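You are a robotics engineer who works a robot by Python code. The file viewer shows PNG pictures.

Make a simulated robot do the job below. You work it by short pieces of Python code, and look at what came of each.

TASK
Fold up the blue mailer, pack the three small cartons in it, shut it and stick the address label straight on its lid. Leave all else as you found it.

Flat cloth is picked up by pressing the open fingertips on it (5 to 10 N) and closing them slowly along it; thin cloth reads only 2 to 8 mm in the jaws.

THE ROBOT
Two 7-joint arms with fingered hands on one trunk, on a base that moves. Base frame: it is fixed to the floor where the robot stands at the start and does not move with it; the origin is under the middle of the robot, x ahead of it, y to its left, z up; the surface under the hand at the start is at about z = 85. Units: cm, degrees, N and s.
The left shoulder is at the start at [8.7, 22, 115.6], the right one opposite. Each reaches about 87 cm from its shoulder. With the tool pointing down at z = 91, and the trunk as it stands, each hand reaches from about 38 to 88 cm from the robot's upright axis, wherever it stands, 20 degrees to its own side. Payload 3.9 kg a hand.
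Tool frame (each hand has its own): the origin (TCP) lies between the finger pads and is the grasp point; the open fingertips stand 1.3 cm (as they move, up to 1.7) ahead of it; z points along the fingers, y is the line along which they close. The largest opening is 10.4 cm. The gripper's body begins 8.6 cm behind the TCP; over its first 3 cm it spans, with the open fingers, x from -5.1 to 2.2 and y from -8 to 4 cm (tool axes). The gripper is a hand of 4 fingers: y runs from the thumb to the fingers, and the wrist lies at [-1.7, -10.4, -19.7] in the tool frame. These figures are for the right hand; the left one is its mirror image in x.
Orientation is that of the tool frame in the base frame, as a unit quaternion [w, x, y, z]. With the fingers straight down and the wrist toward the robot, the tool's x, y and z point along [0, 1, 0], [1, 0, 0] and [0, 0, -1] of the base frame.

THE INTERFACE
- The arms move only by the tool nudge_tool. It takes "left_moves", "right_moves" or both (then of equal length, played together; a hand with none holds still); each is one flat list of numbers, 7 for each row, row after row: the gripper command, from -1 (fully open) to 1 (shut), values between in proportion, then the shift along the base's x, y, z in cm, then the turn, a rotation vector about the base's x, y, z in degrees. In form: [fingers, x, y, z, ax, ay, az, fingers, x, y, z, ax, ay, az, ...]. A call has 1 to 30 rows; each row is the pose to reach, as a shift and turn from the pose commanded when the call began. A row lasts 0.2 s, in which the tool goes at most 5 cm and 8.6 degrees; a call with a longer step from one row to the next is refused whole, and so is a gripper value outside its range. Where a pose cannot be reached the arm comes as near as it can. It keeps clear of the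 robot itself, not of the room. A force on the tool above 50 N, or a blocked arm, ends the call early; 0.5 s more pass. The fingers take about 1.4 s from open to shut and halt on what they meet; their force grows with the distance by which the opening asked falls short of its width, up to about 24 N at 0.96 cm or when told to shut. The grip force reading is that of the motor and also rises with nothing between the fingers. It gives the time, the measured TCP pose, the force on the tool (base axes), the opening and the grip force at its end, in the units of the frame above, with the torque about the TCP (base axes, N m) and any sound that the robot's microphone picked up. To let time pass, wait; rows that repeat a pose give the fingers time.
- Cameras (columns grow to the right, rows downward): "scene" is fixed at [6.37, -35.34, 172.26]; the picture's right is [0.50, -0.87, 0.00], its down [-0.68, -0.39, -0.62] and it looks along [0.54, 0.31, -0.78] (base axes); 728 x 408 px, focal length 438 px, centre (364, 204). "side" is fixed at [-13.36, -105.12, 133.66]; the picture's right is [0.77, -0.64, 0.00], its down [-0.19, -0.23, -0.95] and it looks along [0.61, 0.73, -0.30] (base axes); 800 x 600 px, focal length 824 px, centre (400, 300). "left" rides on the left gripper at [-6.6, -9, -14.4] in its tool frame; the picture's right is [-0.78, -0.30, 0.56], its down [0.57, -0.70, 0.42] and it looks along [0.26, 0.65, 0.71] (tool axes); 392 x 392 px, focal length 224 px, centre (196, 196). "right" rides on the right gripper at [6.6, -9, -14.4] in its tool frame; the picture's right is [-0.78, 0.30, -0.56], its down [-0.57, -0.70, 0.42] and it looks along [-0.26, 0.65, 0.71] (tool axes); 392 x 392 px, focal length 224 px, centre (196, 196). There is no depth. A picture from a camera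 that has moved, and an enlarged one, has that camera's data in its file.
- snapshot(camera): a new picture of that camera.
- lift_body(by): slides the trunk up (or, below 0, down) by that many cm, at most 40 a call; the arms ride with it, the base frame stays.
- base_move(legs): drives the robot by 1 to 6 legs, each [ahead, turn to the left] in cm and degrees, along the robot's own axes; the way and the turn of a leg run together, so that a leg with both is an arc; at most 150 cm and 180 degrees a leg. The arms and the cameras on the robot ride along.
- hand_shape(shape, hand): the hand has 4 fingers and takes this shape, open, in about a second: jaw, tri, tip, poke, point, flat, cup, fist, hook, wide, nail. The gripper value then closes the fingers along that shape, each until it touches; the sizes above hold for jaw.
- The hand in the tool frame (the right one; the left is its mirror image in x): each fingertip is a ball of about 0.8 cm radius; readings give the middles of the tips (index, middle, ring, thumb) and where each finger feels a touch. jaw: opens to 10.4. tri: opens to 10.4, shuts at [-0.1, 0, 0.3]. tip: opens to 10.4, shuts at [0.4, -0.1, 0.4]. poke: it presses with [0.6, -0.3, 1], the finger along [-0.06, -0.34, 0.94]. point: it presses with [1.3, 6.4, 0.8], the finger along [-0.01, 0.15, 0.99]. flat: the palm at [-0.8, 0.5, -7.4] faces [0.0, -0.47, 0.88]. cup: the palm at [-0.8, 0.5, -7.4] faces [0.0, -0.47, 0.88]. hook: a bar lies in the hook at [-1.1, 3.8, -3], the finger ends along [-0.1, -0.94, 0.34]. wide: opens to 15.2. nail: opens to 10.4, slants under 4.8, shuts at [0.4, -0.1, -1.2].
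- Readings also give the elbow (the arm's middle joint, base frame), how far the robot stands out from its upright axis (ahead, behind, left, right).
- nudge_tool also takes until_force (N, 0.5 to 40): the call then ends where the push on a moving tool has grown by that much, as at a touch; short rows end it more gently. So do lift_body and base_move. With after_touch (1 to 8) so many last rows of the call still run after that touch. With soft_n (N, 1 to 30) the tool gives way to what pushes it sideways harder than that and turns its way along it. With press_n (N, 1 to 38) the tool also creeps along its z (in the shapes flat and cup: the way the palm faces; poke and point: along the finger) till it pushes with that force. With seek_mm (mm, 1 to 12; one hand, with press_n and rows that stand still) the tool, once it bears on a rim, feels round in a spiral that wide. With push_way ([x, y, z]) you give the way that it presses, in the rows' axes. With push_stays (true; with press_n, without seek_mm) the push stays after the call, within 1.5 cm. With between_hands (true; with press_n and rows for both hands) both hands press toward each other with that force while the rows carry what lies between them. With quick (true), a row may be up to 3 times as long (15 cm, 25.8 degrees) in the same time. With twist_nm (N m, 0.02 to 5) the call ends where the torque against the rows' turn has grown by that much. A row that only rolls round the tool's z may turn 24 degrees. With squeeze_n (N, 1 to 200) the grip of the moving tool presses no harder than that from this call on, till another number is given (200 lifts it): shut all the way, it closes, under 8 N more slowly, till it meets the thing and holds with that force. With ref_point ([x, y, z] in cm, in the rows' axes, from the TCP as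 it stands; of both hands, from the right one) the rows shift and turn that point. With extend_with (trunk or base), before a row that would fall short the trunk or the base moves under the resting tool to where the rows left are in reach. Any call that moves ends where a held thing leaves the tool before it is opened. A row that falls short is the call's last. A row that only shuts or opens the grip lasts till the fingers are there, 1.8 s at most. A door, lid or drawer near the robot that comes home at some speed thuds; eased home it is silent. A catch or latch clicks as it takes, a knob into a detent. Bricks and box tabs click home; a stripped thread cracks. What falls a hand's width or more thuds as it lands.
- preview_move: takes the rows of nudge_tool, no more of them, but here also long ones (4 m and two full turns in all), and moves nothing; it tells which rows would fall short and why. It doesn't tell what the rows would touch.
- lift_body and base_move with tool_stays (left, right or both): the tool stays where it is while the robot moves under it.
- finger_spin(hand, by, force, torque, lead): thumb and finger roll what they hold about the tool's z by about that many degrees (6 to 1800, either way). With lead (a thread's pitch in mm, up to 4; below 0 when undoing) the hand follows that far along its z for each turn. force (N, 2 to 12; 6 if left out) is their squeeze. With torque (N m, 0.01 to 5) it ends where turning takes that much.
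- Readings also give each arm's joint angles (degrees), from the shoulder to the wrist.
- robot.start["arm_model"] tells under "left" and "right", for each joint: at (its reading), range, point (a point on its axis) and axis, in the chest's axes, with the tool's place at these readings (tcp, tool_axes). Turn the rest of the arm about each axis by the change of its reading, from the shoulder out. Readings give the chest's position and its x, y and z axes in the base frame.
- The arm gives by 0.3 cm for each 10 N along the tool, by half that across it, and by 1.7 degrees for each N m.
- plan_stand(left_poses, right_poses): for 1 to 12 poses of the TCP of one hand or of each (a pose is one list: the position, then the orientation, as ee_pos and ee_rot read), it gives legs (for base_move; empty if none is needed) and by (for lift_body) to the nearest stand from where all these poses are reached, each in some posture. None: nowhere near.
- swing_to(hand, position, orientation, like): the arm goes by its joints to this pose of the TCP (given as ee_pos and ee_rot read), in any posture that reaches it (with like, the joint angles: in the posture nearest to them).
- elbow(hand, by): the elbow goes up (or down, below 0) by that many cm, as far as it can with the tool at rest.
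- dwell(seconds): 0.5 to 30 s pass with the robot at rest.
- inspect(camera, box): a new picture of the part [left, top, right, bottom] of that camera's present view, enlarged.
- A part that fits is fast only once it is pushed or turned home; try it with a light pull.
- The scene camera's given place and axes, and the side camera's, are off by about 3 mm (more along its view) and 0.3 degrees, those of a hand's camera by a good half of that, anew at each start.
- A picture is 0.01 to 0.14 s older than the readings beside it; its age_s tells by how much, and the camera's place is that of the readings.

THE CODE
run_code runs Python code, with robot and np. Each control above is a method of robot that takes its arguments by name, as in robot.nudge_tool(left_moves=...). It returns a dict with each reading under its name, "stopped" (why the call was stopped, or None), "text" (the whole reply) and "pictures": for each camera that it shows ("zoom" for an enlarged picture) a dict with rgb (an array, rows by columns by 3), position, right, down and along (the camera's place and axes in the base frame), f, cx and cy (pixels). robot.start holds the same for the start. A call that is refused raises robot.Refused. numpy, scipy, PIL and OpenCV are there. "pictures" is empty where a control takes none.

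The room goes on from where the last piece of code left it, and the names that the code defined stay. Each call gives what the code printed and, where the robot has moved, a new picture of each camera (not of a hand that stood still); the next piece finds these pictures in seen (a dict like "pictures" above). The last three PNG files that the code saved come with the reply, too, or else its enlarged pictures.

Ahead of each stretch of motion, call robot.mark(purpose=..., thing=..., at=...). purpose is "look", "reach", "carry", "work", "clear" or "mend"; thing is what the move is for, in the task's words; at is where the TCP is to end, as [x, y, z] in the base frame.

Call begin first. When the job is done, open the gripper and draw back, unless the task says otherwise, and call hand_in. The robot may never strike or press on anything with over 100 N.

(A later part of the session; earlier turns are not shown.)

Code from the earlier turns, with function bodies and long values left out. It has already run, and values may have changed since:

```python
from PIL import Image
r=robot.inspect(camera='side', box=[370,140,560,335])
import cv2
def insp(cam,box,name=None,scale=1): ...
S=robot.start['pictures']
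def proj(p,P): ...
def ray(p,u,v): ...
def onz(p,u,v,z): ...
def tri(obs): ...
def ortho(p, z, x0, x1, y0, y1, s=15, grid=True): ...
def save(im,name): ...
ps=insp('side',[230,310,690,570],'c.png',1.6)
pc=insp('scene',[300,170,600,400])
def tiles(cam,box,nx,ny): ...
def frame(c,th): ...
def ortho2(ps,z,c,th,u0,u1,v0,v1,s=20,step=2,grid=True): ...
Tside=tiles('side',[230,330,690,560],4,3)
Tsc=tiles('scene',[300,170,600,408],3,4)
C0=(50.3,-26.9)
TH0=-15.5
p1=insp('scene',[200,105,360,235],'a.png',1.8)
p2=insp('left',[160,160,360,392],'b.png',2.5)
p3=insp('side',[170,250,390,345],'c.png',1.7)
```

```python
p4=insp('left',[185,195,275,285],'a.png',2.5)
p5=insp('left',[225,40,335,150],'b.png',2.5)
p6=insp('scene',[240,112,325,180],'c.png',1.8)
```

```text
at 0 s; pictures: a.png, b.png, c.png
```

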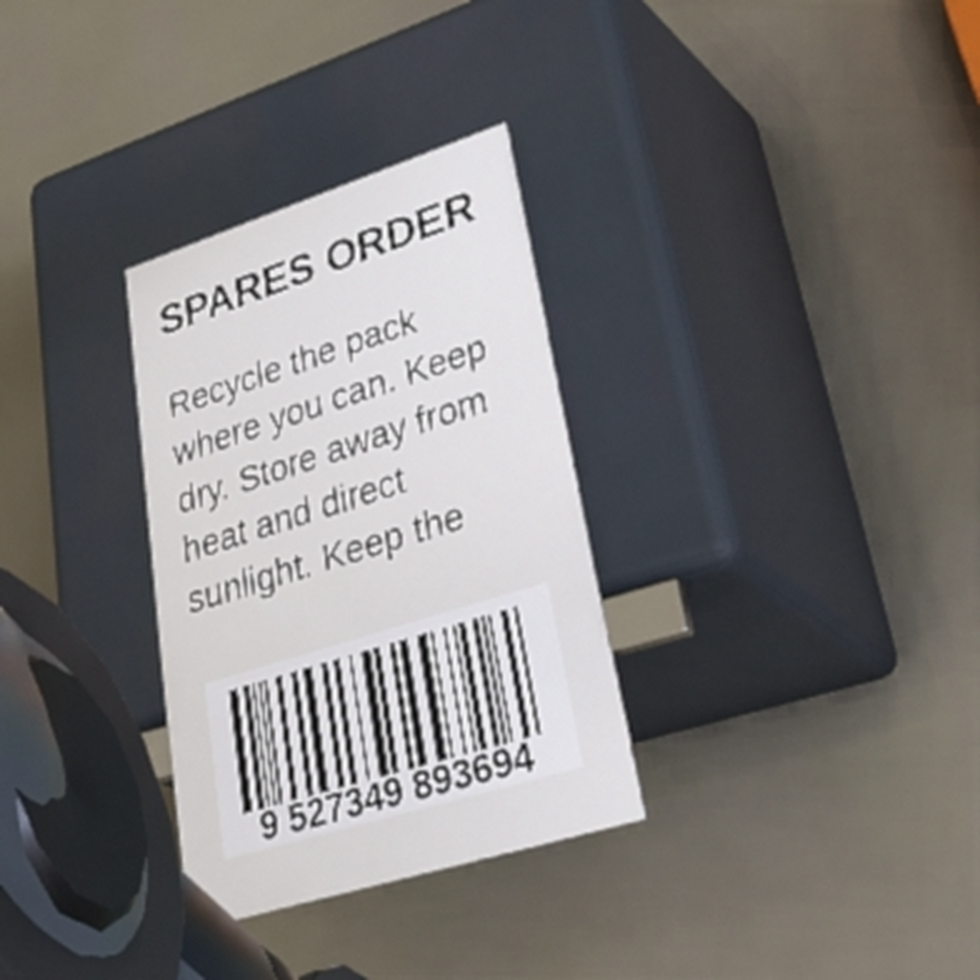

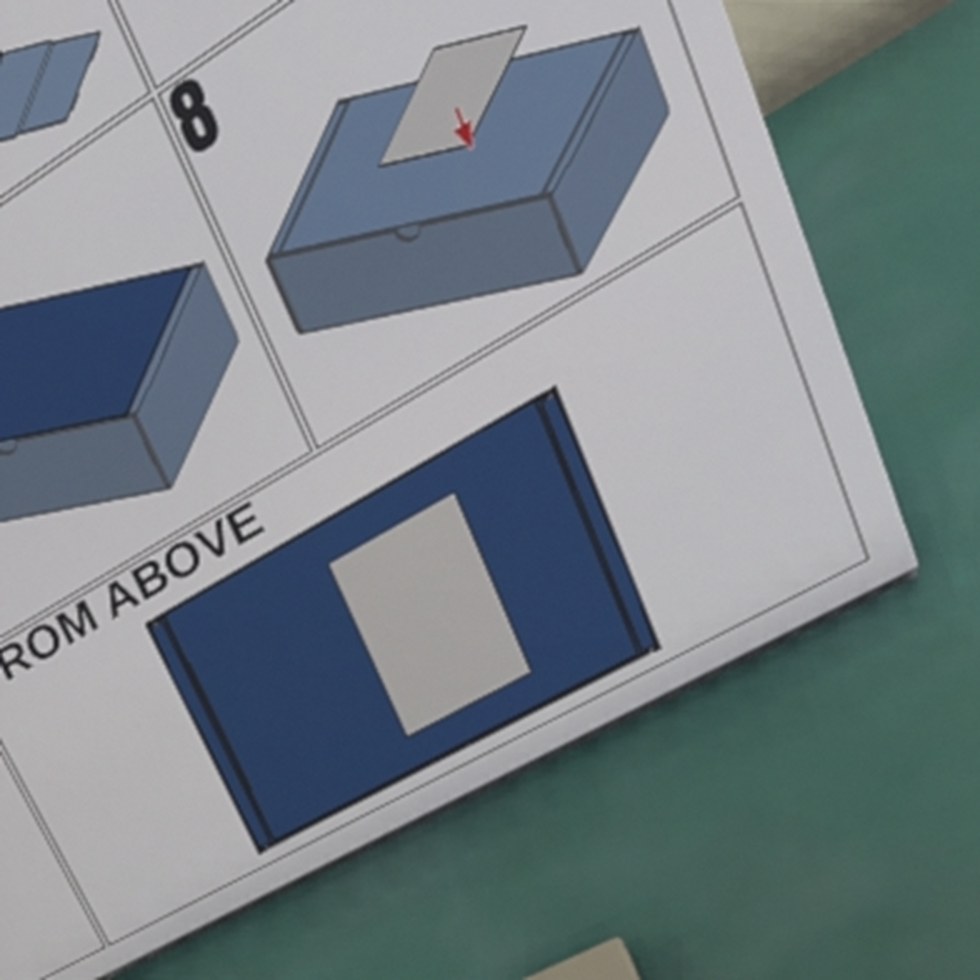

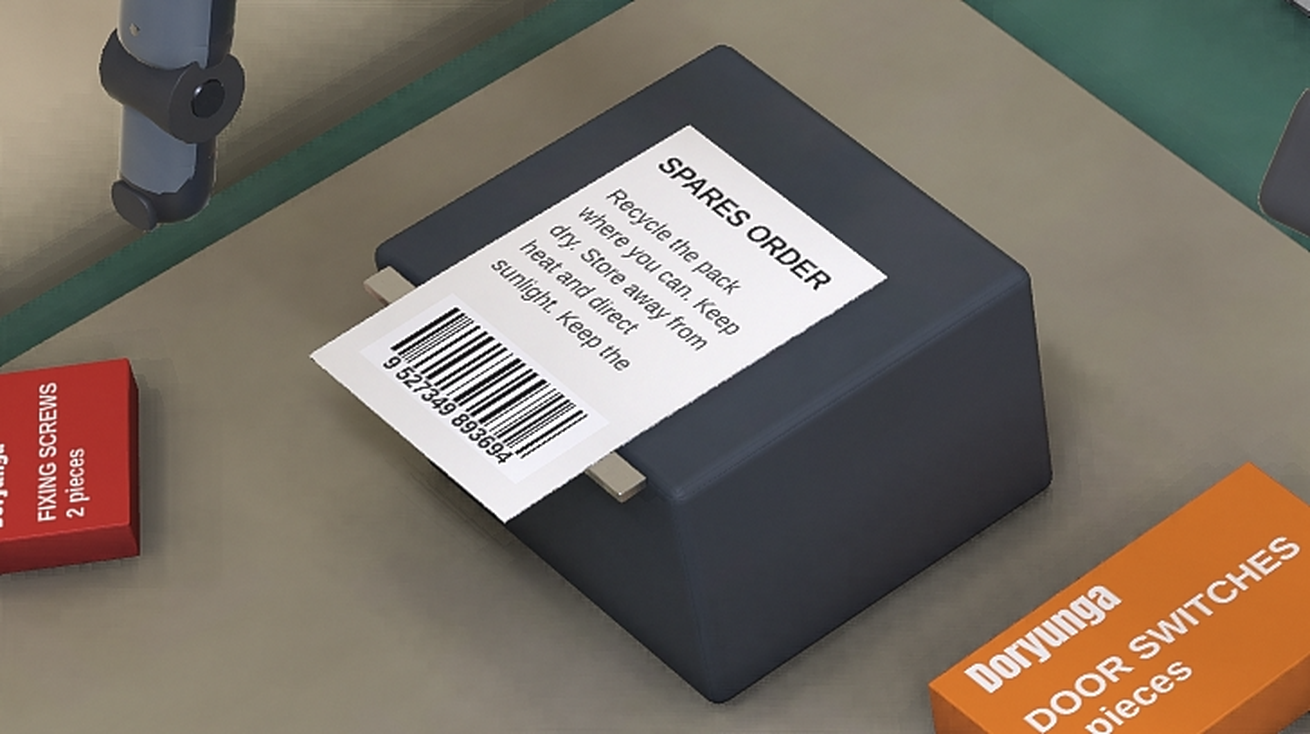

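```python
a=insp('side',[180,50,300,190],'a.png',1.5)
b=insp('side',[330,70,450,200],'b.png',1.5)
c=insp('right',[130,120,300,350],'c.png',2.5)
```

```text
at 0 s; pictures: a.png, b.png, c.png
```

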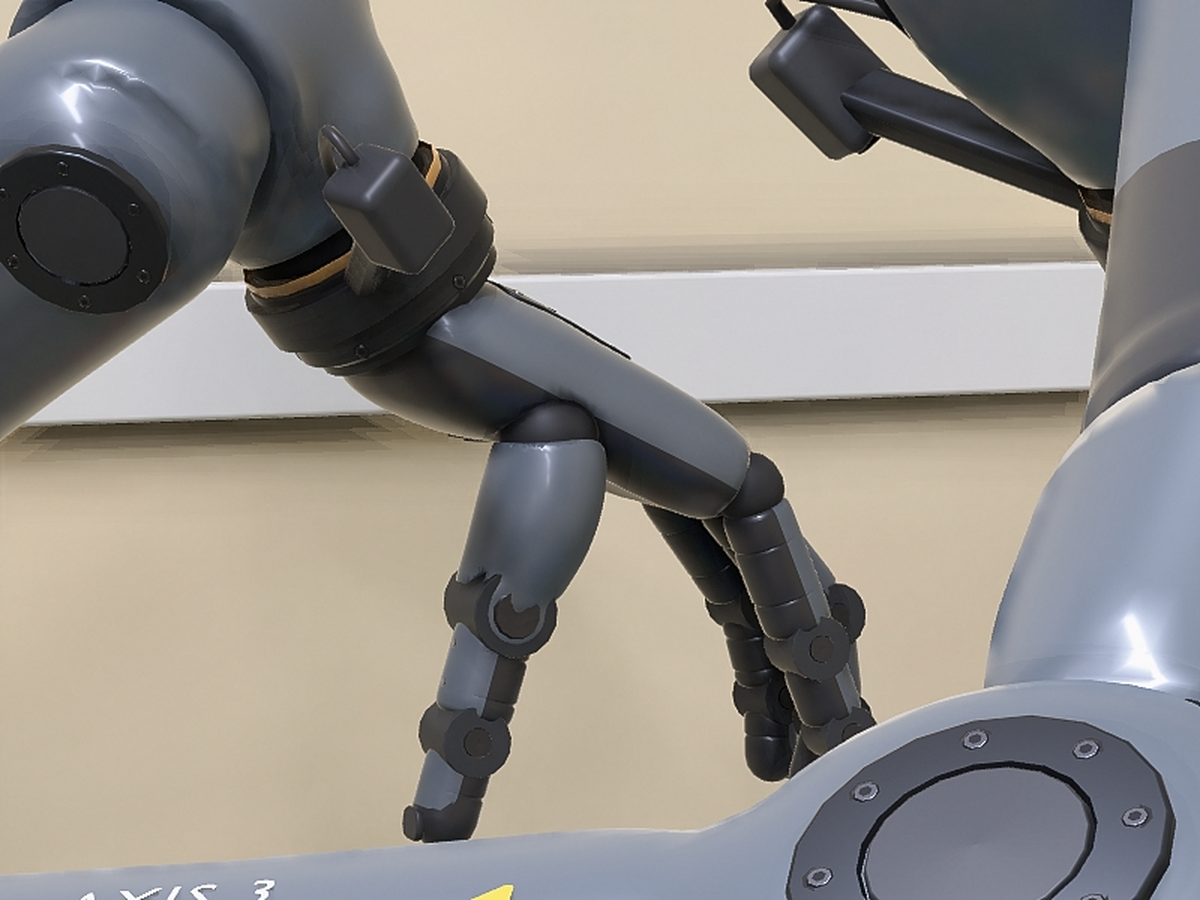

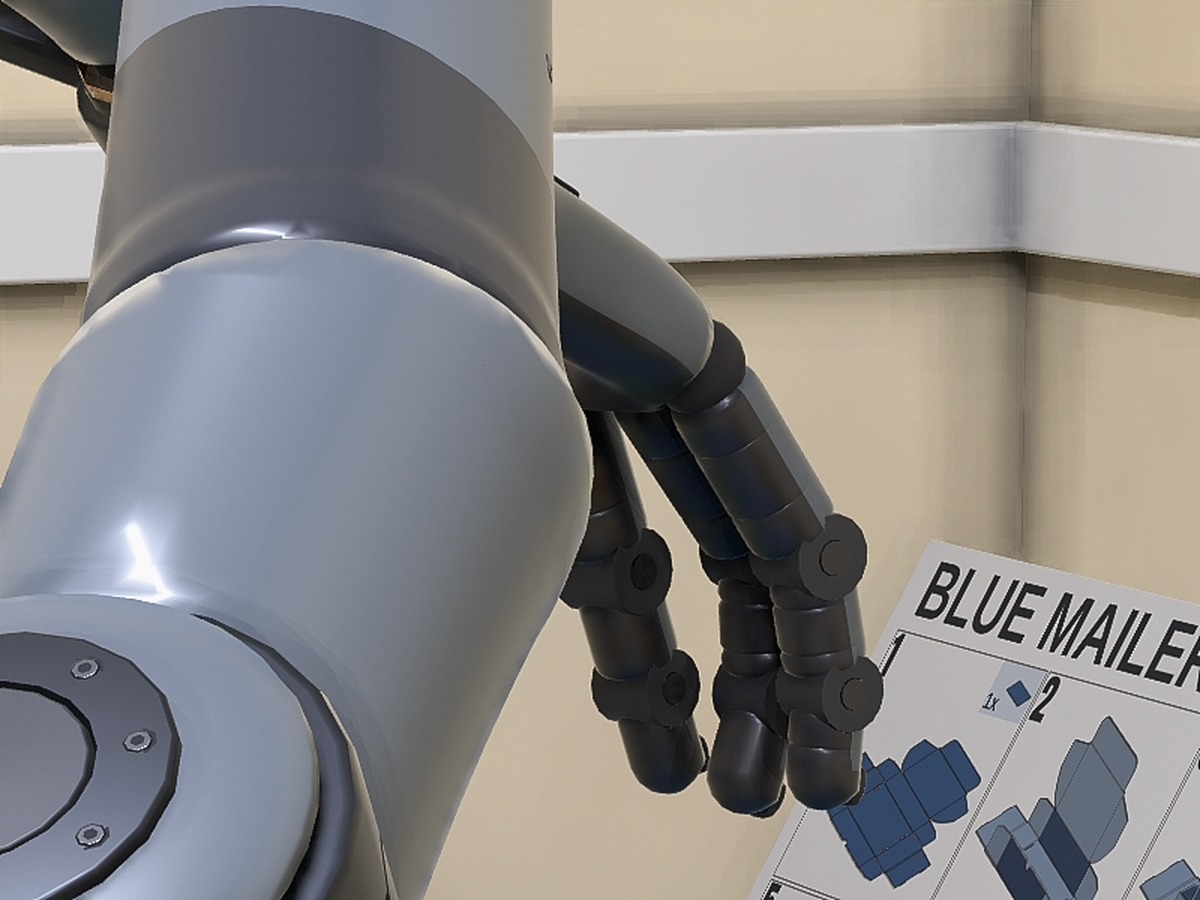

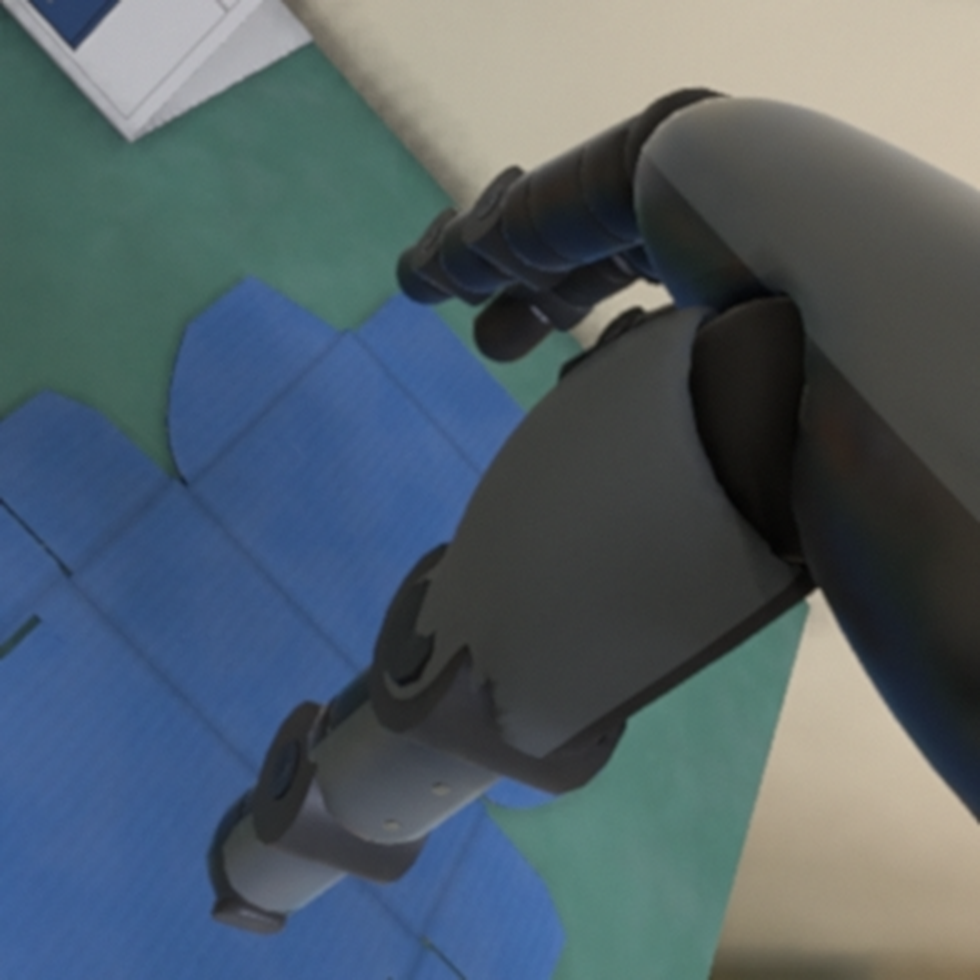

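```python
def T(*obs):
    X,e=tri([(p,u/s,v/s) for p,s,u,v in obs]); return X,np.round(e,2)
def tobox(P,c=None,th=None):
    O,U,V=frame(c or C0,TH0 if th is None else th); d=np.asarray(P)-O
    return np.array([d@U,d@V,P[2]])
pts={
'org_top_nl':[(p1,1.8,813,396),(p2,2.5,594,298),(p3,1.7,832,564)],
'org_top_nr':[(p1,1.8,895,462),(p2,2.5,740,250),(p3,1.7,898,623)],
'org_top_fr':[(p1,1.8,1064,342),(p2,2.5,644,44),(p3,1.7,1238,572)],
'org_top_fl':[(p1,1.8,979,282),(p2,2.5,523,94),(p3,1.7,1160,520)],
'org_bot_nr':[(p1,1.8,900,491),(p2,2.5,742,265),(p3,1.7,901,685)],
'grn_top_nl':[(p1,1.8,369,558),(p2,2.5,566,898),(p3,1.7,113,602)],
'grn_top_nr':[(p1,1.8,475,685),(p2,2.5,879,923),(p3,1.7,150,699)],
'grn_top_fr':[(p1,1.8,589,619),(p2,2.5,819,701),(p3,1.7,353,676)],
'grn_top_fl':[(p1,1.8,479,494),(p2,2.5,537,704),(p3,1.7,308,583)],
'grn_bot_nr':[(p1,1.8,480,706),(p3,1.7,153,747)],
'red_top_nl':[(p1,1.8,308,321),(p2,2.5,121,657),(p3,1.7,220,462)],
'red_top_nr':[(p1,1.8,398,311),(p2,2.5,212,731),(p3,1.7,338,467)],
'red_top_fr':[(p1,1.8,394,227),(p3,1.7,404,415)],
'red_top_fl':[(p1,1.8,309,237),(p3,1.7,287,410)],
'red_bot_nr':[(p1,1.8,399,329),(p3,1.7,340,500)],
'lab_nr':[(p6,1.8,508,523),(p4,2.5,646,818),(p3,1.7,546,355)],
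'lab_nl':[(p6,1.8,309,357),(p4,2.5,187,931)],
'lab_fr':[(p6,1.8,888,277),(p4,2.5,507,123)],
'lab_fl':[(p6,1.8,689,125),(p4,2.5,124,269)],
'lip_nr':[(p6,1.8,622,494),(p4,2.5,688,630),(p3,1.7,640,355)],
'disp_top_nr':[(p6,1.8,676,497),(p4,2.5,730,555)],
'disp_bot_nr':[(p6,1.8,718,703),(p4,2.5,895,672),(p3,1.7,686,596)],
'disp_top_fr':[(p1,1.8,864,183),(p2,2.5,404,130)],
'tray_fr':[(p1,1.8,1199,308),(p5,2.5,620,938)],
}
G={}
for k,o in pts.items():
    X,e=T(*o);G[k]=X
    print(k,np.round(X,2),np.round(tobox(X),2),e)
sc=S['scene'];sd=S['side']
for n,(a,b) in {'tab_nl':((172,169),(148,293)),'tab_fr':((660,254),None),'tab_nr':(None,(315,588))}.items():
    for p,q in ((sc,a),(sd,b)):
        if q: X=onz(p,*q,85);print(n,np.round(X,1),np.round(tobox(X),1))
for n,a,b in [('sheet_tr',(470.5,57),(548,174)),('sheet_tl',(349,-1),(439,149)),('sheet_bl',(317.5,94),(376,269))]:
    X,e=tri([(sc,*a),(sd,*b)]);print(n,np.round(X,1),np.round(tobox(X),1),np.round(e,2))
```

```text
org_top_nl [64.92 15.21 87.74] [ 2.83 44.48 87.74] [0.27 0.13 0.17]
org_top_nr [63.52  9.73 87.68] [ 2.95 38.83 87.68] [0.28 0.16 0.22]
org_top_fr [73.73  7.1  87.66] [13.5  39.02 87.66] [0.19 0.08 0.16]
org_top_fl [75.08 12.59 87.69] [13.32 44.67 87.69] [0.17 0.12 0.21]
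org_bot_nr [63.65  9.79 85.69] [ 3.06 38.92 85.69] [0.15 0.1  0.19]
grn_top_nl [47.91 27.08 87.08] [-16.72  51.38  87.08] [0.16 0.18 0.17]
grn_top_nr [44.84 18.64 87.11] [-17.43  42.42  87.11] [0.18 0.15 0.17]
grn_top_fr [49.98 16.6  87.19] [-11.94  41.83  87.19] [0.17 0.14 0.18]
grn_top_fl [53.15 25.13 87.11] [-11.16  50.9   87.11] [0.23 0.21 0.18]
grn_bot_nr [44.88 18.95 85.52] [-17.47  42.74  85.52] [0.07 0.07]
red_top_nl [60.77 43.45 84.58] [-8.71 70.59 84.58] [1.74 2.03 1.28]
red_top_nr [59.21 36.88 87.08] [-8.46 63.84 87.08] [1.37 2.4  1.08]
red_top_fr [64.82 40.44 86.58] [-4.   68.77 86.58] [0.14 0.14]
red_top_fl [62.24 43.66 86.51] [-7.35 71.19 86.51] [0.13 0.13]
red_bot_nr [60.29 36.6  85.44] [-7.34 63.86 85.44] [0.13 0.13]
lab_nr [60.44 23.25 93.17] [-3.63 51.03 93.17] [0.19 0.12 0.19]
lab_nl [62.06 30.11 94.06] [-3.91 58.08 94.06] [0.07 0.07]
lab_fr [71.08 19.96 93.93] [ 7.5  50.71 93.93] [0.09 0.09]
lab_fl [72.82 27.06 94.28] [ 7.29 58.02 94.28] [0.07 0.07]
lip_nr [62.5  21.47 93.18] [-1.17 49.87 93.18] [0.2  0.12 0.14]
disp_top_nr [62.88 20.18 93.68] [-0.46 48.73 93.68] [0.01 0.01]
disp_bot_nr [63.16 20.47 85.79] [-0.27 49.08 85.79] [0.23 0.14 0.2 ]
disp_top_fr [73.18 17.39 93.51] [10.21 48.8  93.51] [0.1 0.1]
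tray_fr [80.47  3.58 85.84] [20.92 37.44 85.84] [0.12 0.12]
tab_nl [50.5 50.3 85. ] [-20.4  74.4  85. ]
tab_nl [49.8 49.6 85. ] [-20.9  73.6  85. ]
tab_fr [ 87.7 -68.1  85. ] [ 47.  -29.7  85. ]
tab_nr [ 22.4 -50.1  85. ] [-20.7 -29.8  85. ]
sheet_tr [ 99.6 -10.9 111.4] [ 43.3  28.6 111.4] [0.22 0.22]
sheet_tl [110.7  29.7 110.8] [ 43.   70.6 110.8] [0.07 0.07]
sheet_bl [96.5 33.9 85.3] [28.3 70.9 85.3] [0.35 0.35]
at 0 s; pictures: none, as the robot has not moved
```

```python
from scipy.spatial.transform import Rotation as Rot, Slerp
from scipy.optimize import least_squares
AM=robot.start['arm_model']
def q2R(q): return Rot.from_quat([q[1],q[2],q[3],q[0]]).as_matrix()
def R2q(R):
    q=Rot.from_matrix(R).as_quat(); return [float(q[3]),float(q[0]),float(q[1]),float(q[2])]
def rv(ax,deg):
    ax=np.asarray(ax,float); return Rot.from_rotvec(ax/np.linalg.norm(ax)*np.radians(deg)).as_matrix()
def Rx(d): return rv([1,0,0],d)
def Ry(d): return rv([0,1,0],d)
def Rz(d): return rv([0,0,1],d)
def _rod(a,t):
    K=np.array([[0,-a[2],a[1]],[a[2],0,-a[0]],[-a[1],a[0],0]]); return np.eye(3)+np.sin(t)*K+(1-np.cos(t))*K@K
_AM={h:dict(at=np.array(AM[h]['at']),pt=np.array(AM[h]['point']),ax=np.array(AM[h]['axis'])/np.linalg.norm(AM[h]['axis'],axis=1)[:,None],
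            rng=np.array(AM[h]['range']),tcp=np.array(AM[h]['tcp']),R=np.array(AM[h]['tool_axes']).T) for h in AM}
def fk(h,q):
    m=_AM[h];R=np.eye(3);t=np.zeros(3);pts=[];axs=[]
    for i in range(7):
        pts.append(R@m['pt'][i]+t);axs.append(R@m['ax'][i])
        Ri=_rod(m['ax'][i],np.radians(q[i]-m['at'][i]))
        t=t+R@(m['pt'][i]-Ri@m['pt'][i]);R=R@Ri
    return R@m['tcp']+t,R@m['R'],np.array(pts),np.array(axs)
def ik(h,p,R,q0,it=60,wmid=0.0):
    # p,R in chest axes; damped least squares, nearest to q0, soft joint limits
    m=_AM[h];q=np.array(q0,float);lo=m['rng'][:,0]+3;hi=m['rng'][:,1]-3
    for k in range(it):
        P,Q,pts,axs=fk(h,q)
        e=np.r_[p-P,20*Rot.from_matrix(R@Q.T).as_rotvec()]
        J=np.vstack([np.cross(axs,P-pts).T,20*axs.T])
        Jp=J.T@np.linalg.inv(J@J.T+0.5*np.eye(6))
        x=(q-(lo+hi)/2)/((hi-lo)/2)
        dq=Jp@e+(np.eye(7)-Jp@J)@(-wmid*x**5)
        n=np.abs(dq).max()
        if n>0.25: dq*=0.25/n
        q=np.clip(q+np.degrees(dq),lo,hi)
        if np.linalg.norm(e)<0.02 and n<2e-3: break
    P,Q,pts,axs=fk(h,q)
    return q,np.linalg.norm(p-P),np.degrees(np.linalg.norm(Rot.from_matrix(R@Q.T).as_rotvec())),pts
for h in ('left','right'):
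    P,Q,pts,axs=fk(h,np.zeros(7)); print(h,np.round(P,1),np.round(Q,2),np.round(pts,1),np.round(axs,2),sep='\n')
print(robot.plan_stand.__doc__, robot.nudge_tool.__doc__, [x for x in dir(robot) if not x.startswith('_')])
```

```text
left
[  3.5  26.8 -85. ]
[[ 0.   0.8 -0.6]
 [ 1.  -0.   0. ]
 [ 0.  -0.6 -0.8]]
[[  7.   15.4   0. ]
 [  7.   22.3   0. ]
 [  7.   22.3  -8.7]
 [ 10.   22.3 -28.9]
 [  7.   22.3 -39.8]
 [  7.   28.5 -63. ]
 [  7.   28.5 -68.5]]
[[ 0.   -0.96 -0.3 ]
 [ 1.    0.    0.  ]
 [-0.    0.    1.  ]
 [ 0.   -1.    0.  ]
 [-0.   -0.    1.  ]
 [ 0.   -1.   -0.  ]
 [-0.   -0.    1.  ]]
right
[  3.5 -26.8 -85. ]
[[ 0.   0.8 -0.6]
 [ 1.  -0.   0. ]
 [ 0.  -0.6 -0.8]]
[[  7.  -15.4   0. ]
 [  7.  -22.3   0. ]
 [  7.  -22.3  -8.7]
 [ 10.  -22.3 -28.9]
 [  7.  -22.3 -39.8]
 [  7.  -28.5 -63. ]
 [  7.  -28.5 -68.5]]
[[-0.   -0.96  0.3 ]
 [-1.    0.   -0.  ]
 [ 0.    0.   -1.  ]
 [-0.   -1.   -0.  ]
 [ 0.    0.   -1.  ]
 [-0.   -1.   -0.  ]
 [ 0.    0.   -1.  ]]
None None ['Refused', 'start']
at 0 s; pictures: none, as the robot has not moved
```

```python
def pose(r,h): return np.array(r[h+'_ee_pos'],float),q2R(r[h+'_ee_rot'])
def on_toolx(p,u,v,P,R,x):
    d=ray(p,u,v);n=R[:,0];t=(x-(p['position']-P)@n)/(d@n)
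    return R.T@(p['position']+t*d-P)
PL,RL=pose(robot.start,'left');PR,RR=pose(robot.start,'right')
for n,u,v,x in [('th_tip',449,817,0),('nail_lo',412,840,0),('nail_hi',410,806,0),('th_ip',465,742,0),('th_mcp',501,612,0),('th_cmc',548,435,0),('ix_mcp',752,485,-1.2),('ix_pip',806,648,-1.2),('ix_dip',840,735,-1.2),('flange',375,270,1.7)]:
    print(n,np.round(on_toolx(a,u/1.5,v/1.5,PL,RL,x),2))
for n,u,v,x in [('rg_tip',824,772,-3.5),('rg_dip',830,692,-3.5),('rg_pip',808,558,-3.5),('rg_mcp',708,368,-3.5),('ix_tip',661,755,1.15),('ix_dip',645,688,1.15),('ix_pip',618,572,1.15),('ix_nail',704,770,1.15)]:
    print(n,np.round(on_toolx(b,u/1.5,v/1.5,PR,RR,x),2))
print(robot.plan_stand(right_poses=[[36,-28,87,0,0.707,0.707,0]]))
r=robot.preview_move(right_moves=[0,-15,-10,-25,0,0,-15]);print(r['text'])
```

```text
Traceback (most recent call last):
  File "code10", line 8, in <module>
    print(n,np.round(on_toolx(a,u/1.5,v/1.5,PL,RL,x),2))
                     ~~~~~~~~^^^^^^^^^^^^^^^^^^^^^^^
  File "code10", line 4, in on_toolx
    d=ray(p,u,v);n=R[:,0];t=(x-(p['position']-P)@n)/(d@n)
  File "code3", line 8, in ray
    d=p['along']+p['right']*(u-p['cx'])/p['f']+p['down']*(v-p['cy'])/p['f']
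      ~^^^^^^^^^
TypeError: tuple indices must be integers or slices, not str
at 0 s; pictures: none, as the robot has not moved
```

```python
za=insp('side',[180,50,300,190]);zb=insp('side',[330,70,450,200])
for n,u,v,x in [('th_tip',449,817,0),('nail_lo',412,840,0),('nail_hi',410,806,0),('th_ip',465,742,0),('th_mcp',501,612,0),('th_cmc',548,435,0),('ix_mcp',752,485,-1.2),('ix_pip',806,648,-1.2),('ix_dip',840,735,-1.2),('flange',375,270,1.7)]:
    print(n,np.round(on_toolx(za,u/1.5,v/1.5,PL,RL,x),2))
for n,u,v,x in [('rg_tip',824,772,-3.5),('rg_dip',830,692,-3.5),('rg_pip',808,558,-3.5),('rg_mcp',708,368,-3.5),('ix_tip',661,755,1.15),('ix_dip',645,688,1.15),('ix_pip',618,572,1.15),('ix_nail',704,770,1.15)]:
    print(n,np.round(on_toolx(zb,u/1.5,v/1.5,PR,RR,x),2))
print(robot.plan_stand(right_poses=[[36,-28,87,0,0.707,0.707,0]]))
r=robot.preview_move(right_moves=[0,-15,-10,-25,0,0,-15]);print(r)
```

```text
th_tip [-0.   -5.91  0.33]
nail_lo [ 0.   -7.    0.81]
nail_hi [-0.   -6.99 -0.07]
th_ip [-0.   -5.31 -1.56]
th_mcp [-0.   -4.04 -4.79]
th_cmc [-0.   -2.37 -9.19]
ix_mcp [-1.2   2.89 -7.68]
ix_pip [-1.2   4.31 -3.31]
ix_dip [-1.2   5.25 -0.9 ]
flange [  1.7   -6.07 -13.39]
rg_tip [-3.5   5.89  0.19]
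rg_dip [-3.5   6.03 -1.37]
rg_pip [-3.5   5.43 -4.01]
rg_mcp [-3.5   2.88 -7.77]
ix_tip [1.15 5.61 0.39]
ix_dip [ 1.15  5.19 -1.  ]
ix_pip [ 1.15  4.5  -3.37]
ix_nail [1.15 6.75 0.81]
{'stopped': None, 'text': 'legs: []\nby: 0.0', 'legs': [], 'by': 0.0, 'pictures': {}}
{'stopped': None, 'text': 'every row is in reach\nright fingertips at the last pose, as now bent (base frame): [[45.7, -28.4, 90.3], [45.2, -30.7, 90.2], [44.5, -33.0, 90.6], [33.9, -26.5, 90.5]]', 'every row is in reach': '', 'right fingertips at the last pose, as now bent (base frame)': [[45.7, -28.4, 90.3], [45.2, -30.7, 90.2], [44.5, -33.0, 90.6], [33.9, -26.5, 90.5]], 'pictures': {}}
at 0 s; pictures: scene, side, 043_zoom.png, 044_zoom.png
```

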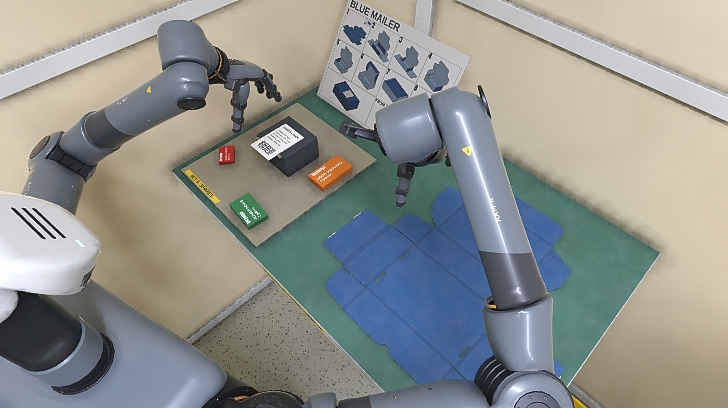

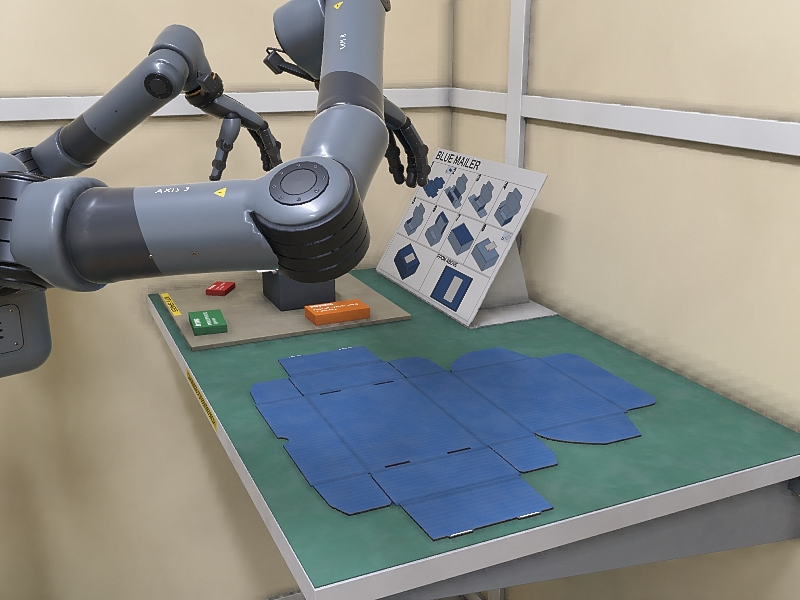

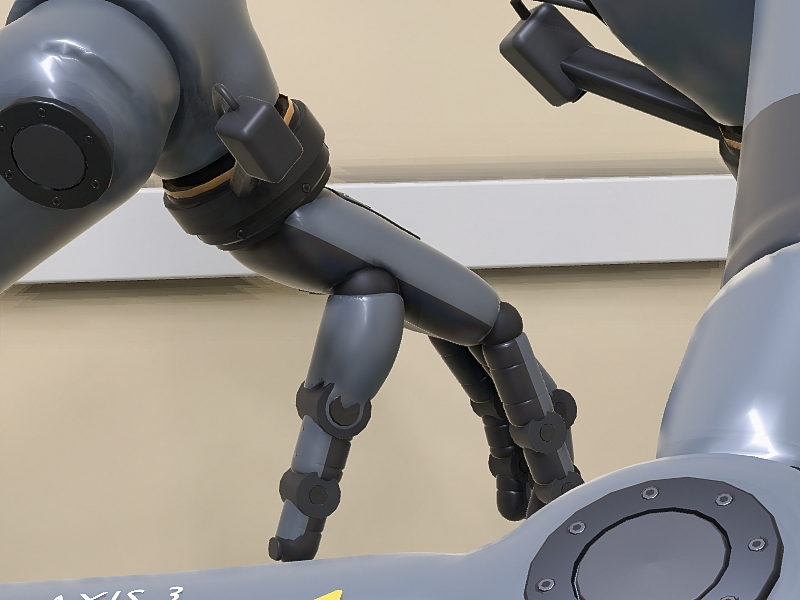

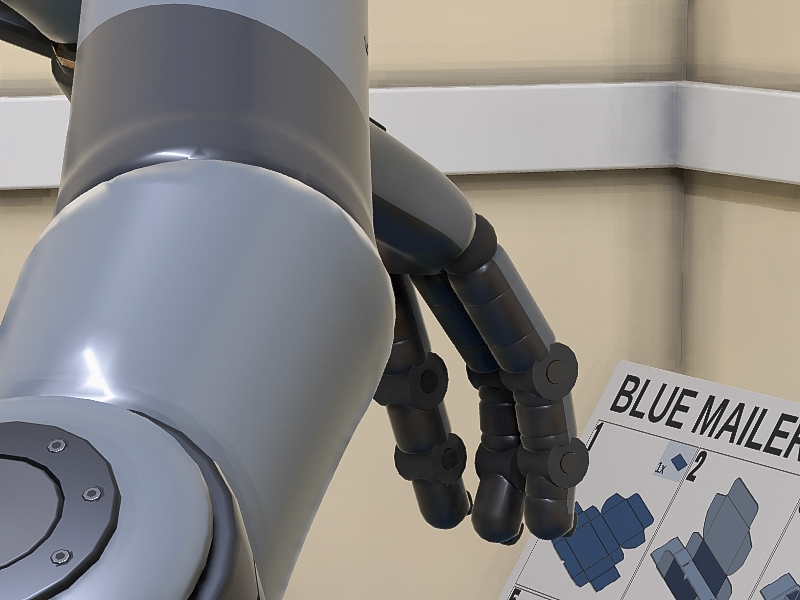

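```python
ZT=85.0
BOX=dict(c=np.array([50.25,-27.0]),th=-15.5)
R0=np.array([[0,1,0],[1,0,0],[0,0,-1.]]).T
def Ori(yaw=0,pitch=0,roll=0):
    # box frame; pitch>0: fingers point forward; roll>0: fingers point to the left of the heading
    return Rz(yaw)@Rx(roll)@Ry(-pitch)@R0
def b2w(p,R=None):
    B=Rz(BOX['th']); P=B@np.asarray(p,float)+np.array([*BOX['c'],ZT])
    return P if R is None else (P,B@R)
def w2b(P,R=None):
    B=Rz(BOX['th']); p=B.T@(np.asarray(P,float)-np.array([*BOX['c'],ZT]))
    return p if R is None else (p,B.T@R)
def chain(h,poses,cp,cR,q0,p0,Rr0,n=8):
    q=np.array(q0,float);out=[];pa,Ra=p0,Rr0
    for nm,p,R in poses:
        P,Q=b2w(p,R);pc_=cR.T@(P-cp);Rc=cR.T@Q
        sl=Slerp([0,1],Rot.from_matrix([Ra,Rc]))
        for t in np.linspace(0,1,n+1)[1:]:
            q,ep,er,pts=ik(h,pa+(pc_-pa)*t,sl(t).as_matrix(),q,it=15,wmid=0.1)
        pa,Ra=pc_,Rc
        m=np.minimum(q-_AM[h]['rng'][:,0],_AM[h]['rng'][:,1]-q)
        out.append((nm,np.round(q),round(ep,1),round(er,1),int(m.min()),np.round(w2b(cR@pts[3]+cp))))
    return out
Rp=[('front',(-13,-5,1),Ori(10,15)),('frontup',(-3,-5,7),Ori(10,15)),('ear',(10,-17,1),Ori(90,15)),('backup',(5,-9,6),Ori(90,30)),('side',(0,-25,1),Ori(90,15)),('sideup',(0,-10,14),Ori(90,15)),('pinch',(0,-12,3),Ori(90,0)),('lid',(10,-20,20),Ori(60,60)),('hold',(-5,-3,1),Ori(0,0))]
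Lp=[('hold',(0,6,1),Ori(-70,0)),('ear',(10,17,1),Ori(-90,15)),('side',(0,25,1),Ori(-90,15)),('sideup',(0,10,14),Ori(-90,15)),('pinch',(0,12,3),Ori(-90,0)),('hold',(-5,3,1),Ori(0,0)),('green',(-14,47,2),Ori(0,0)),('orange',(8,42,2),Ori(-90,0)),('red',(-6,67,2),Ori(-45,0)),('label',(-3,54,9),Ori(0,80))]
for hd,dz in ((-15.5,0),(-22,0),(-22,10),(-22,20)):
    print('==',hd,dz)
    cp=np.array([0,0,114.66+dz]);cR=Rz(hd)
    for h,ps_ in (('right',Rp),('left',Lp)):
        for o in chain(h,ps_,cp,cR,_AM[h]['at'],_AM[h]['tcp'],_AM[h]['R']): print(h[0],*o)
```

```text
== -15.5 0
r front [  29.   93.  -47.  141. -156.   52. -102.] 3.6 4.1 3 [-41. -38.  31.]
r frontup [  42.   85.  -45.  127. -136.   51. -121.] 0.0 0.0 16 [-37. -37.  30.]
r ear [  83.   29.  -22.    5.  -88.   97. -169.] 29.3 106.4 3 [-18. -14.  32.]
r backup [  68.   29.  -35.    5.  -61.   98. -169.] 11.7 119.7 3 [-19. -16.  24.]
r side [  67.   36. -143.   12.   82.  112. -165.] 25.3 134.7 3 [-22. -20.  20.]
r sideup [  77.   32. -144.   12.   75.  112. -168.] 18.0 123.2 3 [-20. -17.  25.]
r pinch [  74.   29. -144.    9.   82.  112. -165.] 28.0 129.8 3 [-20. -16.  23.]
r lid [  61.   39. -135.    5.   73.   92. -169.] 5.3 124.5 3 [-24. -22.  19.]
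r hold [103.   5.  59.   5.  64. 112. 169.] 32.7 83.7 3 [-19.  -3.  38.]
l hold [ 60.  37. -64. 100.  69. -55.   0.] 0.0 0.0 43 [-22.  45.  21.]
l ear [ 57.  31. -40.  62. 103. -71. -65.] 0.0 0.0 43 [-22.  44.  19.]
l side [ 36.  51. -32.  96. 105. -70. -59.] 0.0 0.0 44 [-31.  54.  17.]
l sideup [ 55.  41. -37. 101.  98. -69. -33.] 0.0 0.0 43 [-23.  48.  20.]
l pinch [ 55.  39. -50.  97.  87. -69. -33.] 0.0 0.0 46 [-23.  47.  20.]
l hold [ 54.  21. -70. 107.  21. -95.  86.] 0.0 0.0 19 [-23.  38.  15.]
l green [  6. 128. -49. 140.   9. -20. 106.] 0.0 0.0 3 [-47.  59.  46.]
l orange [-63. 144.  19.  58.  29.  70.  50.] 22.5 28.3 3 [-33.  54.  43.]
l red [-63. 139.  -1.  72.  36.  56.  58.] 5.2 5.3 3 [-36.  57.  42.]
l label [-23.  24.   5. 111.  20.  28.   6.] 0.0 0.0 33 [-58.  47.   5.]
== -22 0
r front [  43.   83.  -59.  140. -154.   54. -107.] 0.0 0.0 3 [-42. -38.  29.]
r frontup [  61.   77.  -63.  123. -136.   50. -119.] 0.0 0.0 21 [-37. -37.  31.]
r ear [  86.   19.  -33.    5.  -82.   95. -169.] 30.3 104.2 3 [-20. -12.  32.]
r backup [  75.   28. -142.   16.   47.   93. -169.] 8.3 130.4 3 [-23. -19.  23.]
r side [  73.   35. -144.   27.   81.  112. -169.] 23.0 139.9 3 [-24. -23.  23.]
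r sideup [  85.   31. -144.   27.   75.  112. -169.] 17.7 128.8 3 [-22. -20.  28.]
r pinch [  88.   27. -144.   27.   74.  112. -169.] 30.4 128.8 3 [-21. -17.  29.]
r lid [  80.   40. -144.   16.   79.  103. -169.] 12.3 119.4 3 [-24. -24.  27.]
r hold [ 65.  67. -86. 129.  32. -65.  87.] 0.0 0.0 14 [-33. -34.  29.]
l hold [ 54.  46. -60. 107.  67. -55.   4.] 0.0 0.0 37 [-21.  46.  20.]
l ear [ 50.  42. -37.  73. 104. -69. -62.] 0.0 0.0 45 [-21.  46.  19.]
l side [ 27.  59. -25. 102. 108. -68. -58.] 0.0 0.0 42 [-30.  55.  18.]
l sideup [ 48.  50. -32. 107.  98. -68. -31.] 0.0 0.0 36 [-22.  49.  20.]
l pinch [ 48.  48. -45. 104.  87. -68. -30.] 0.0 0.0 39 [-22.  48.  19.]
l hold [ 49.  27. -67. 112.  19. -98.  87.] 0.0 0.0 16 [-21.  38.  14.]
l green [ 21. 135. -73. 141. -11. -15. 123.] 0.0 0.0 3 [-46.  57.  48.]
l orange [-63. 144.  14.  60.  30.  70.  49.] 17.5 22.5 3 [-29.  52.  43.]
l red [-59. 126.  -7.  75.  26.  54.  60.] 0.0 0.0 7 [-36.  58.  41.]
l label [  6. 101. -63. 121. 103.  90. -26.] 0.0 0.0 22 [-41.  62.  33.]
== -22 10
r front [  21.   70.  -52.  131. -161.   50. -112.] 3.5 10.5 3 [-45. -37.  30.]
r frontup [  41.   67.  -56.  117. -152.   47. -121.] 0.0 0.0 11 [-38. -36.  33.]
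r ear [  75.   33.  -99.   19. -161.  -82. -111.] 14.9 32.3 3 [-23. -21.  35.]
r backup [  77.   27. -126.   17. -152.  -90. -115.] 0.0 0.0 11 [-22. -18.  34.]
r side [  69.   33. -129.    7. -161.  -95. -121.] 1.1 2.5 3 [-25. -22.  31.]
r sideup [ 109.   47. -141.   69. -157.  -66. -116.] 0.0 0.0 6 [-25. -23.  52.]
r pinch [ 102.   36. -144.   65. -161.  -54. -116.] 1.2 1.4 3 [-22. -19.  48.]
r lid [  75.   52. -111.   32. -131.  -84. -114.] 0.0 0.0 29 [-27. -29.  38.]
r hold [  55.   58.  -73.  108. -144.   58. -110.] 0.0 0.0 20 [-32. -32.  33.]
l hold [ 48.  41. -65.  98.  61. -46.  -1.] 0.0 0.0 46 [-22.  45.  26.]
l ear [ 47.  33. -38.  58. 102. -67. -75.] 0.0 0.0 48 [-21.  42.  25.]
l side [ 23.  50. -28.  92. 102. -66. -68.] 0.0 0.0 49 [-31.  53.  23.]
l sideup [ 39.  44. -34. 104.  91. -64. -39.] 0.0 0.0 40 [-25.  48.  25.]
l pinch [ 40.  41. -47.  96.  79. -63. -38.] 0.0 0.0 47 [-24.  46.  24.]
l hold [ 25.  12. -57.  98.  -7. -87.  71.] 0.0 0.0 27 [-31.  35.  14.]
l green [-45.  69.   0. 133.  19. -41.  55.] 0.0 0.0 11 [-55.  61.  33.]
l orange [ 42.  54. -36.  60. 103. -79. -84.] 0.0 0.0 35 [-25.  52.  29.]
l red [ -9.  69.   8.  77. 104. -65. -66.] 0.0 0.0 49 [-43.  61.  30.]
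l label [  -7.  -10.   54.  101.  124.  -56. -111.] 0.0 0.0 13 [-48.  32.  11.]
== -22 20
r front [   1.   51.  -40.  115. -161.   38. -130.] 5.6 18.5 3 [-51. -32.  30.]
r frontup [  20.   51.  -44.  106. -161.   41. -134.] 0.9 2.9 3 [-42. -32.  32.]
r ear [  66.   26.  -78.    5. -161.  -84. -109.] 23.9 53.1 3 [-23. -18.  41.]
r backup [  65.   22.  -90.    5. -161.  -91. -116.] 12.2 26.8 3 [-24. -16.  39.]
r side [  61.   32.  -98.    5. -161.  -91. -123.] 14.5 31.8 3 [-26. -22.  39.]
r sideup [  95.   39. -139.   58. -154.  -65. -122.] 0.0 0.0 7 [-23. -22.  54.]
r pinch [  86.   27. -144.   47. -159.  -55. -120.] 0.2 0.3 3 [-21. -18.  48.]
r lid [  57.   43.  -67.   19. -161.  -84. -114.] 4.1 8.3 3 [-28. -26.  40.]
r hold [  40.   48.  -67.   95. -157.   52. -115.] 0.0 0.0 7 [-34. -30.  35.]
l hold [ 45.  33. -72.  83.  60. -35.  -7.] 0.0 0.0 56 [-23.  42.  33.]
l ear [ 53.  16. -24.  24.  91. -69. -97.] 1.0 0.3 21 [-20.  33.  35.]
l side [ 21.  34. -22.  74.  91. -70. -82.] 0.0 0.0 45 [-31.  47.  28.]
l sideup [ 29.  31. -30.  95.  80. -66. -50.] 0.0 0.0 48 [-28.  44.  29.]
l pinch [ 32.  28. -43.  82.  70. -62. -51.] 0.0 0.0 51 [-27.  42.  29.]
l hold [ 15.   3. -52.  81. -20. -70.  68.] 0.0 0.0 26 [-37.  32.  22.]
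l green [-33.  61. -18. 117.   5. -34.  57.] 0.0 0.0 27 [-54.  59.  37.]
l orange [  56.   37. -140.   12.   24.   74.   51.] 0.5 0.4 7 [-21.  44.  36.]
l red [  6.  64. -26.  38. -49.  60.  76.] 0.0 0.0 35 [-38.  58.  36.]
l label [-10.   8.  19.  63.  -9.  63.  20.] 0.0 0.0 31 [-48.  39.  21.]
at 0 s; pictures: none, as the robot has not moved
```

```python
def chain2(h,poses,cp,cR,q0,n=8):
    p0,Rr0,_,_=fk(h,q0); return chain(h,poses,cp,cR,q0,p0,Rr0,n)
qn=[35,45,-35,105,70,-60,30]
for hd,dz in ((-15.5,8),(-22,0),(-22,8),(-22,14)):
    print('==',hd,dz)
    cp=np.array([0,0,114.66+dz]);cR=Rz(hd)
    for o in chain2('right',Rp,cp,cR,qn): print('r',*o)
    for o in chain2('left',Lp[:6],cp,cR,qn): print('l',*o)
```

```text
== -15.5 8
r front [-17.  53. -37. 134. -16. -48.  59.] 0.0 0.0 10 [-54. -32.  19.]
r frontup [  5.  54. -36. 129.   6. -57.  54.] 0.0 0.0 15 [-44. -32.  20.]
r ear [  66.   30.  -20.    8.   91.  -93. -109.] 1.9 1.4 6 [-20. -17.  32.]
r backup [ 167.    4.   -1.    5.  112. -112. -169.] 98.6 165.2 3 [-45.   6.  66.]
r side [ 167.    5.    4.    5.  161. -112. -169.] 117.9 175.1 3 [-45.   5.  67.]
r sideup [ 167.   -1.    7.    5.  161. -112. -169.] 101.4 177.5 3 [-45.   8.  65.]
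r pinch [ 167.  -14.    4.    5.  161. -112. -169.] 107.0 175.4 3 [-45.  13.  61.]
r lid [ 167.   -5.    1.    5.  161. -112. -169.] 107.5 164.6 3 [-45.  10.  64.]
r hold [ 167.  -20.  -30.    5.  161. -112. -169.] 90.4 113.3 3 [-46.  16.  57.]
l hold [ 48.  29. -59.  93.  60. -55.  -7.] 0.0 0.0 51 [-25.  43.  22.]
l ear [ 55.  23. -38.  49. 100. -70. -76.] 0.0 0.0 44 [-22.  40.  25.]
l side [ 32.  44. -33.  88. 100. -69. -67.] 0.0 0.0 46 [-31.  52.  21.]
l sideup [ 47.  36. -38.  98.  91. -66. -39.] 0.0 0.0 45 [-25.  47.  24.]
l pinch [ 48.  34. -51.  91.  81. -65. -39.] 0.0 0.0 49 [-25.  46.  23.]
l hold [ 34.  10. -63.  95.  -1. -88.  73.] 0.0 0.0 26 [-31.  35.  14.]
== -22 0
r front [ -1.  57. -41. 141.  -1. -61.  55.] 1.7 2.0 3 [-52. -34.  12.]
r frontup [ 20.  50. -37. 132.  18. -69.  48.] 0.0 0.0 12 [-42. -32.  12.]
r ear [  75.   26.  -24.   10.   92.  -97. -102.] 1.8 1.1 8 [-21. -18.  27.]
r backup [ 167.    7.    4.    5.  131. -112. -169.] 96.9 166.6 3 [-46.   4.  59.]
r side [ 167.   -2.   11.    5.  161. -112. -169.] 111.3 179.2 3 [-45.   7.  57.]
r sideup [ 167.  -17.    6.    5.  161. -112. -169.] 92.6 169.9 3 [-46.  13.  52.]
r pinch [ 167.  -11.   -0.    5.  161. -112. -169.] 99.7 179.9 3 [-45.  11.  54.]
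r lid [ 167.   -4.   -5.    5.  161. -112. -169.] 100.4 162.7 3 [-45.   8.  56.]
r hold [   6.  -20. -144.    5.   75. -110. -169.] 54.7 122.3 3 [-50.   1.   3.]
l hold [ 47.  41. -51. 106.  63. -62.   0.] 0.0 0.0 37 [-22.  45.  17.]
l ear [ 49.  41. -35.  73. 103. -70. -62.] 0.0 0.0 44 [-21.  45.  18.]
l side [ 27.  59. -24. 102. 107. -68. -58.] 0.0 0.0 42 [-30.  55.  17.]
l sideup [ 48.  49. -31. 107.  98. -68. -30.] 0.0 0.0 36 [-22.  49.  20.]
l pinch [ 48.  48. -45. 104.  86. -68. -30.] 0.0 0.0 39 [-22.  48.  19.]
l hold [ 49.  27. -66. 112.  18. -98.  87.] 0.0 0.0 16 [-21.  38.  14.]
== -22 8
r front [ -7.  50. -44. 131. -12. -50.  54.] 0.0 0.0 12 [-55. -31.  17.]
r frontup [ 14.  47. -42. 124.   7. -58.  49.] 0.0 0.0 19 [-45. -31.  18.]
r ear [  68.   24.  -22.   12.   90.  -92. -106.] 3.4 2.2 9 [-22. -18.  32.]
r backup [ 131.    9.  -11.    5.   90.  -98. -155.] 63.8 108.2 3 [-29.  -1.  59.]
r side [ 167.   -1.   -5.    5.  161. -112. -169.] 114.5 174.9 3 [-45.   7.  65.]
r sideup [ 167.    5.   -1.    5.  161. -112. -169.] 99.7 179.4 3 [-46.   4.  67.]
r pinch [ 167.  -12.    2.    5.  161. -112. -169.] 105.1 179.7 3 [-46.  11.  62.]
r lid [ 167.   -6.   -5.    5.  161. -112. -169.] 104.6 162.1 3 [-45.   9.  63.]
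r hold [ 167.  -20.  -71.    5.  161. -112. -169.] 76.4 120.8 3 [-44.  15.  56.]
l hold [ 42.  37. -56.  99.  58. -54.  -4.] 0.0 0.0 44 [-23.  44.  22.]
l ear [ 47.  34. -36.  62. 101. -68. -71.] 0.0 0.0 46 [-21.  43.  24.]
l side [ 24.  52. -27.  94. 103. -66. -66.] 0.0 0.0 48 [-31.  53.  22.]
l sideup [ 40.  45. -33. 105.  92. -65. -37.] 0.0 0.0 39 [-24.  48.  24.]
l pinch [ 42.  43. -47.  98.  80. -64. -36.] 0.0 0.0 45 [-24.  47.  23.]
l hold [ 29.  15. -59. 101.  -3. -90.  73.] 0.0 0.0 24 [-30.  36.  13.]
== -22 14
r front [-11.  42. -44. 120. -18. -42.  53.] 0.0 0.0 23 [-57. -28.  21.]
r frontup [  9.  42. -43. 116.   0. -51.  48.] 0.0 0.0 27 [-46. -29.  22.]
r ear [  57.   25.  -24.   25.   91.  -87. -102.] 5.2 2.9 23 [-25. -20.  32.]
r backup [  59.   20.   -8.   18.   91.  -95. -106.] 0.2 0.3 15 [-24. -18.  33.]
r side [  55.   32.  -20.   17.   91.  -96. -115.] 0.8 0.4 15 [-26. -23.  33.]
r sideup [ 167.  -10.   10.    5.  161. -112. -169.] 102.9 174.6 3 [-45.  10.  69.]
r pinch [ 167.  -12.    0.    5.  161. -112. -169.] 109.1 180.0 3 [-45.  11.  68.]
r lid [ 167.   -5.   -5.    5.  161. -112. -169.] 108.0 162.4 3 [-45.   9.  70.]
r hold [ 167.  -20.  -37.    5.  161. -112. -169.] 89.4 118.1 3 [-45.  15.  63.]
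l hold [ 40.  34. -59.  92.  56. -49.  -8.] 0.0 0.0 52 [-24.  43.  26.]
l ear [ 48.  27. -35.  48.  99. -68. -82.] 0.0 0.0 46 [-21.  39.  28.]
l side [ 22.  45. -28.  86.  99. -66. -73.] 0.0 0.0 48 [-31.  51.  25.]
l sideup [ 35.  40. -34. 101.  88. -63. -43.] 0.0 0.0 42 [-26.  47.  27.]
l pinch [ 37.  37. -47.  91.  76. -62. -42.] 0.0 0.0 52 [-25.  45.  26.]
l hold [ 19.   7. -54.  91. -15. -80.  67.] 0.0 0.0 29 [-35.  33.  17.]
at 0 s; pictures: none, as the robot has not moved
```

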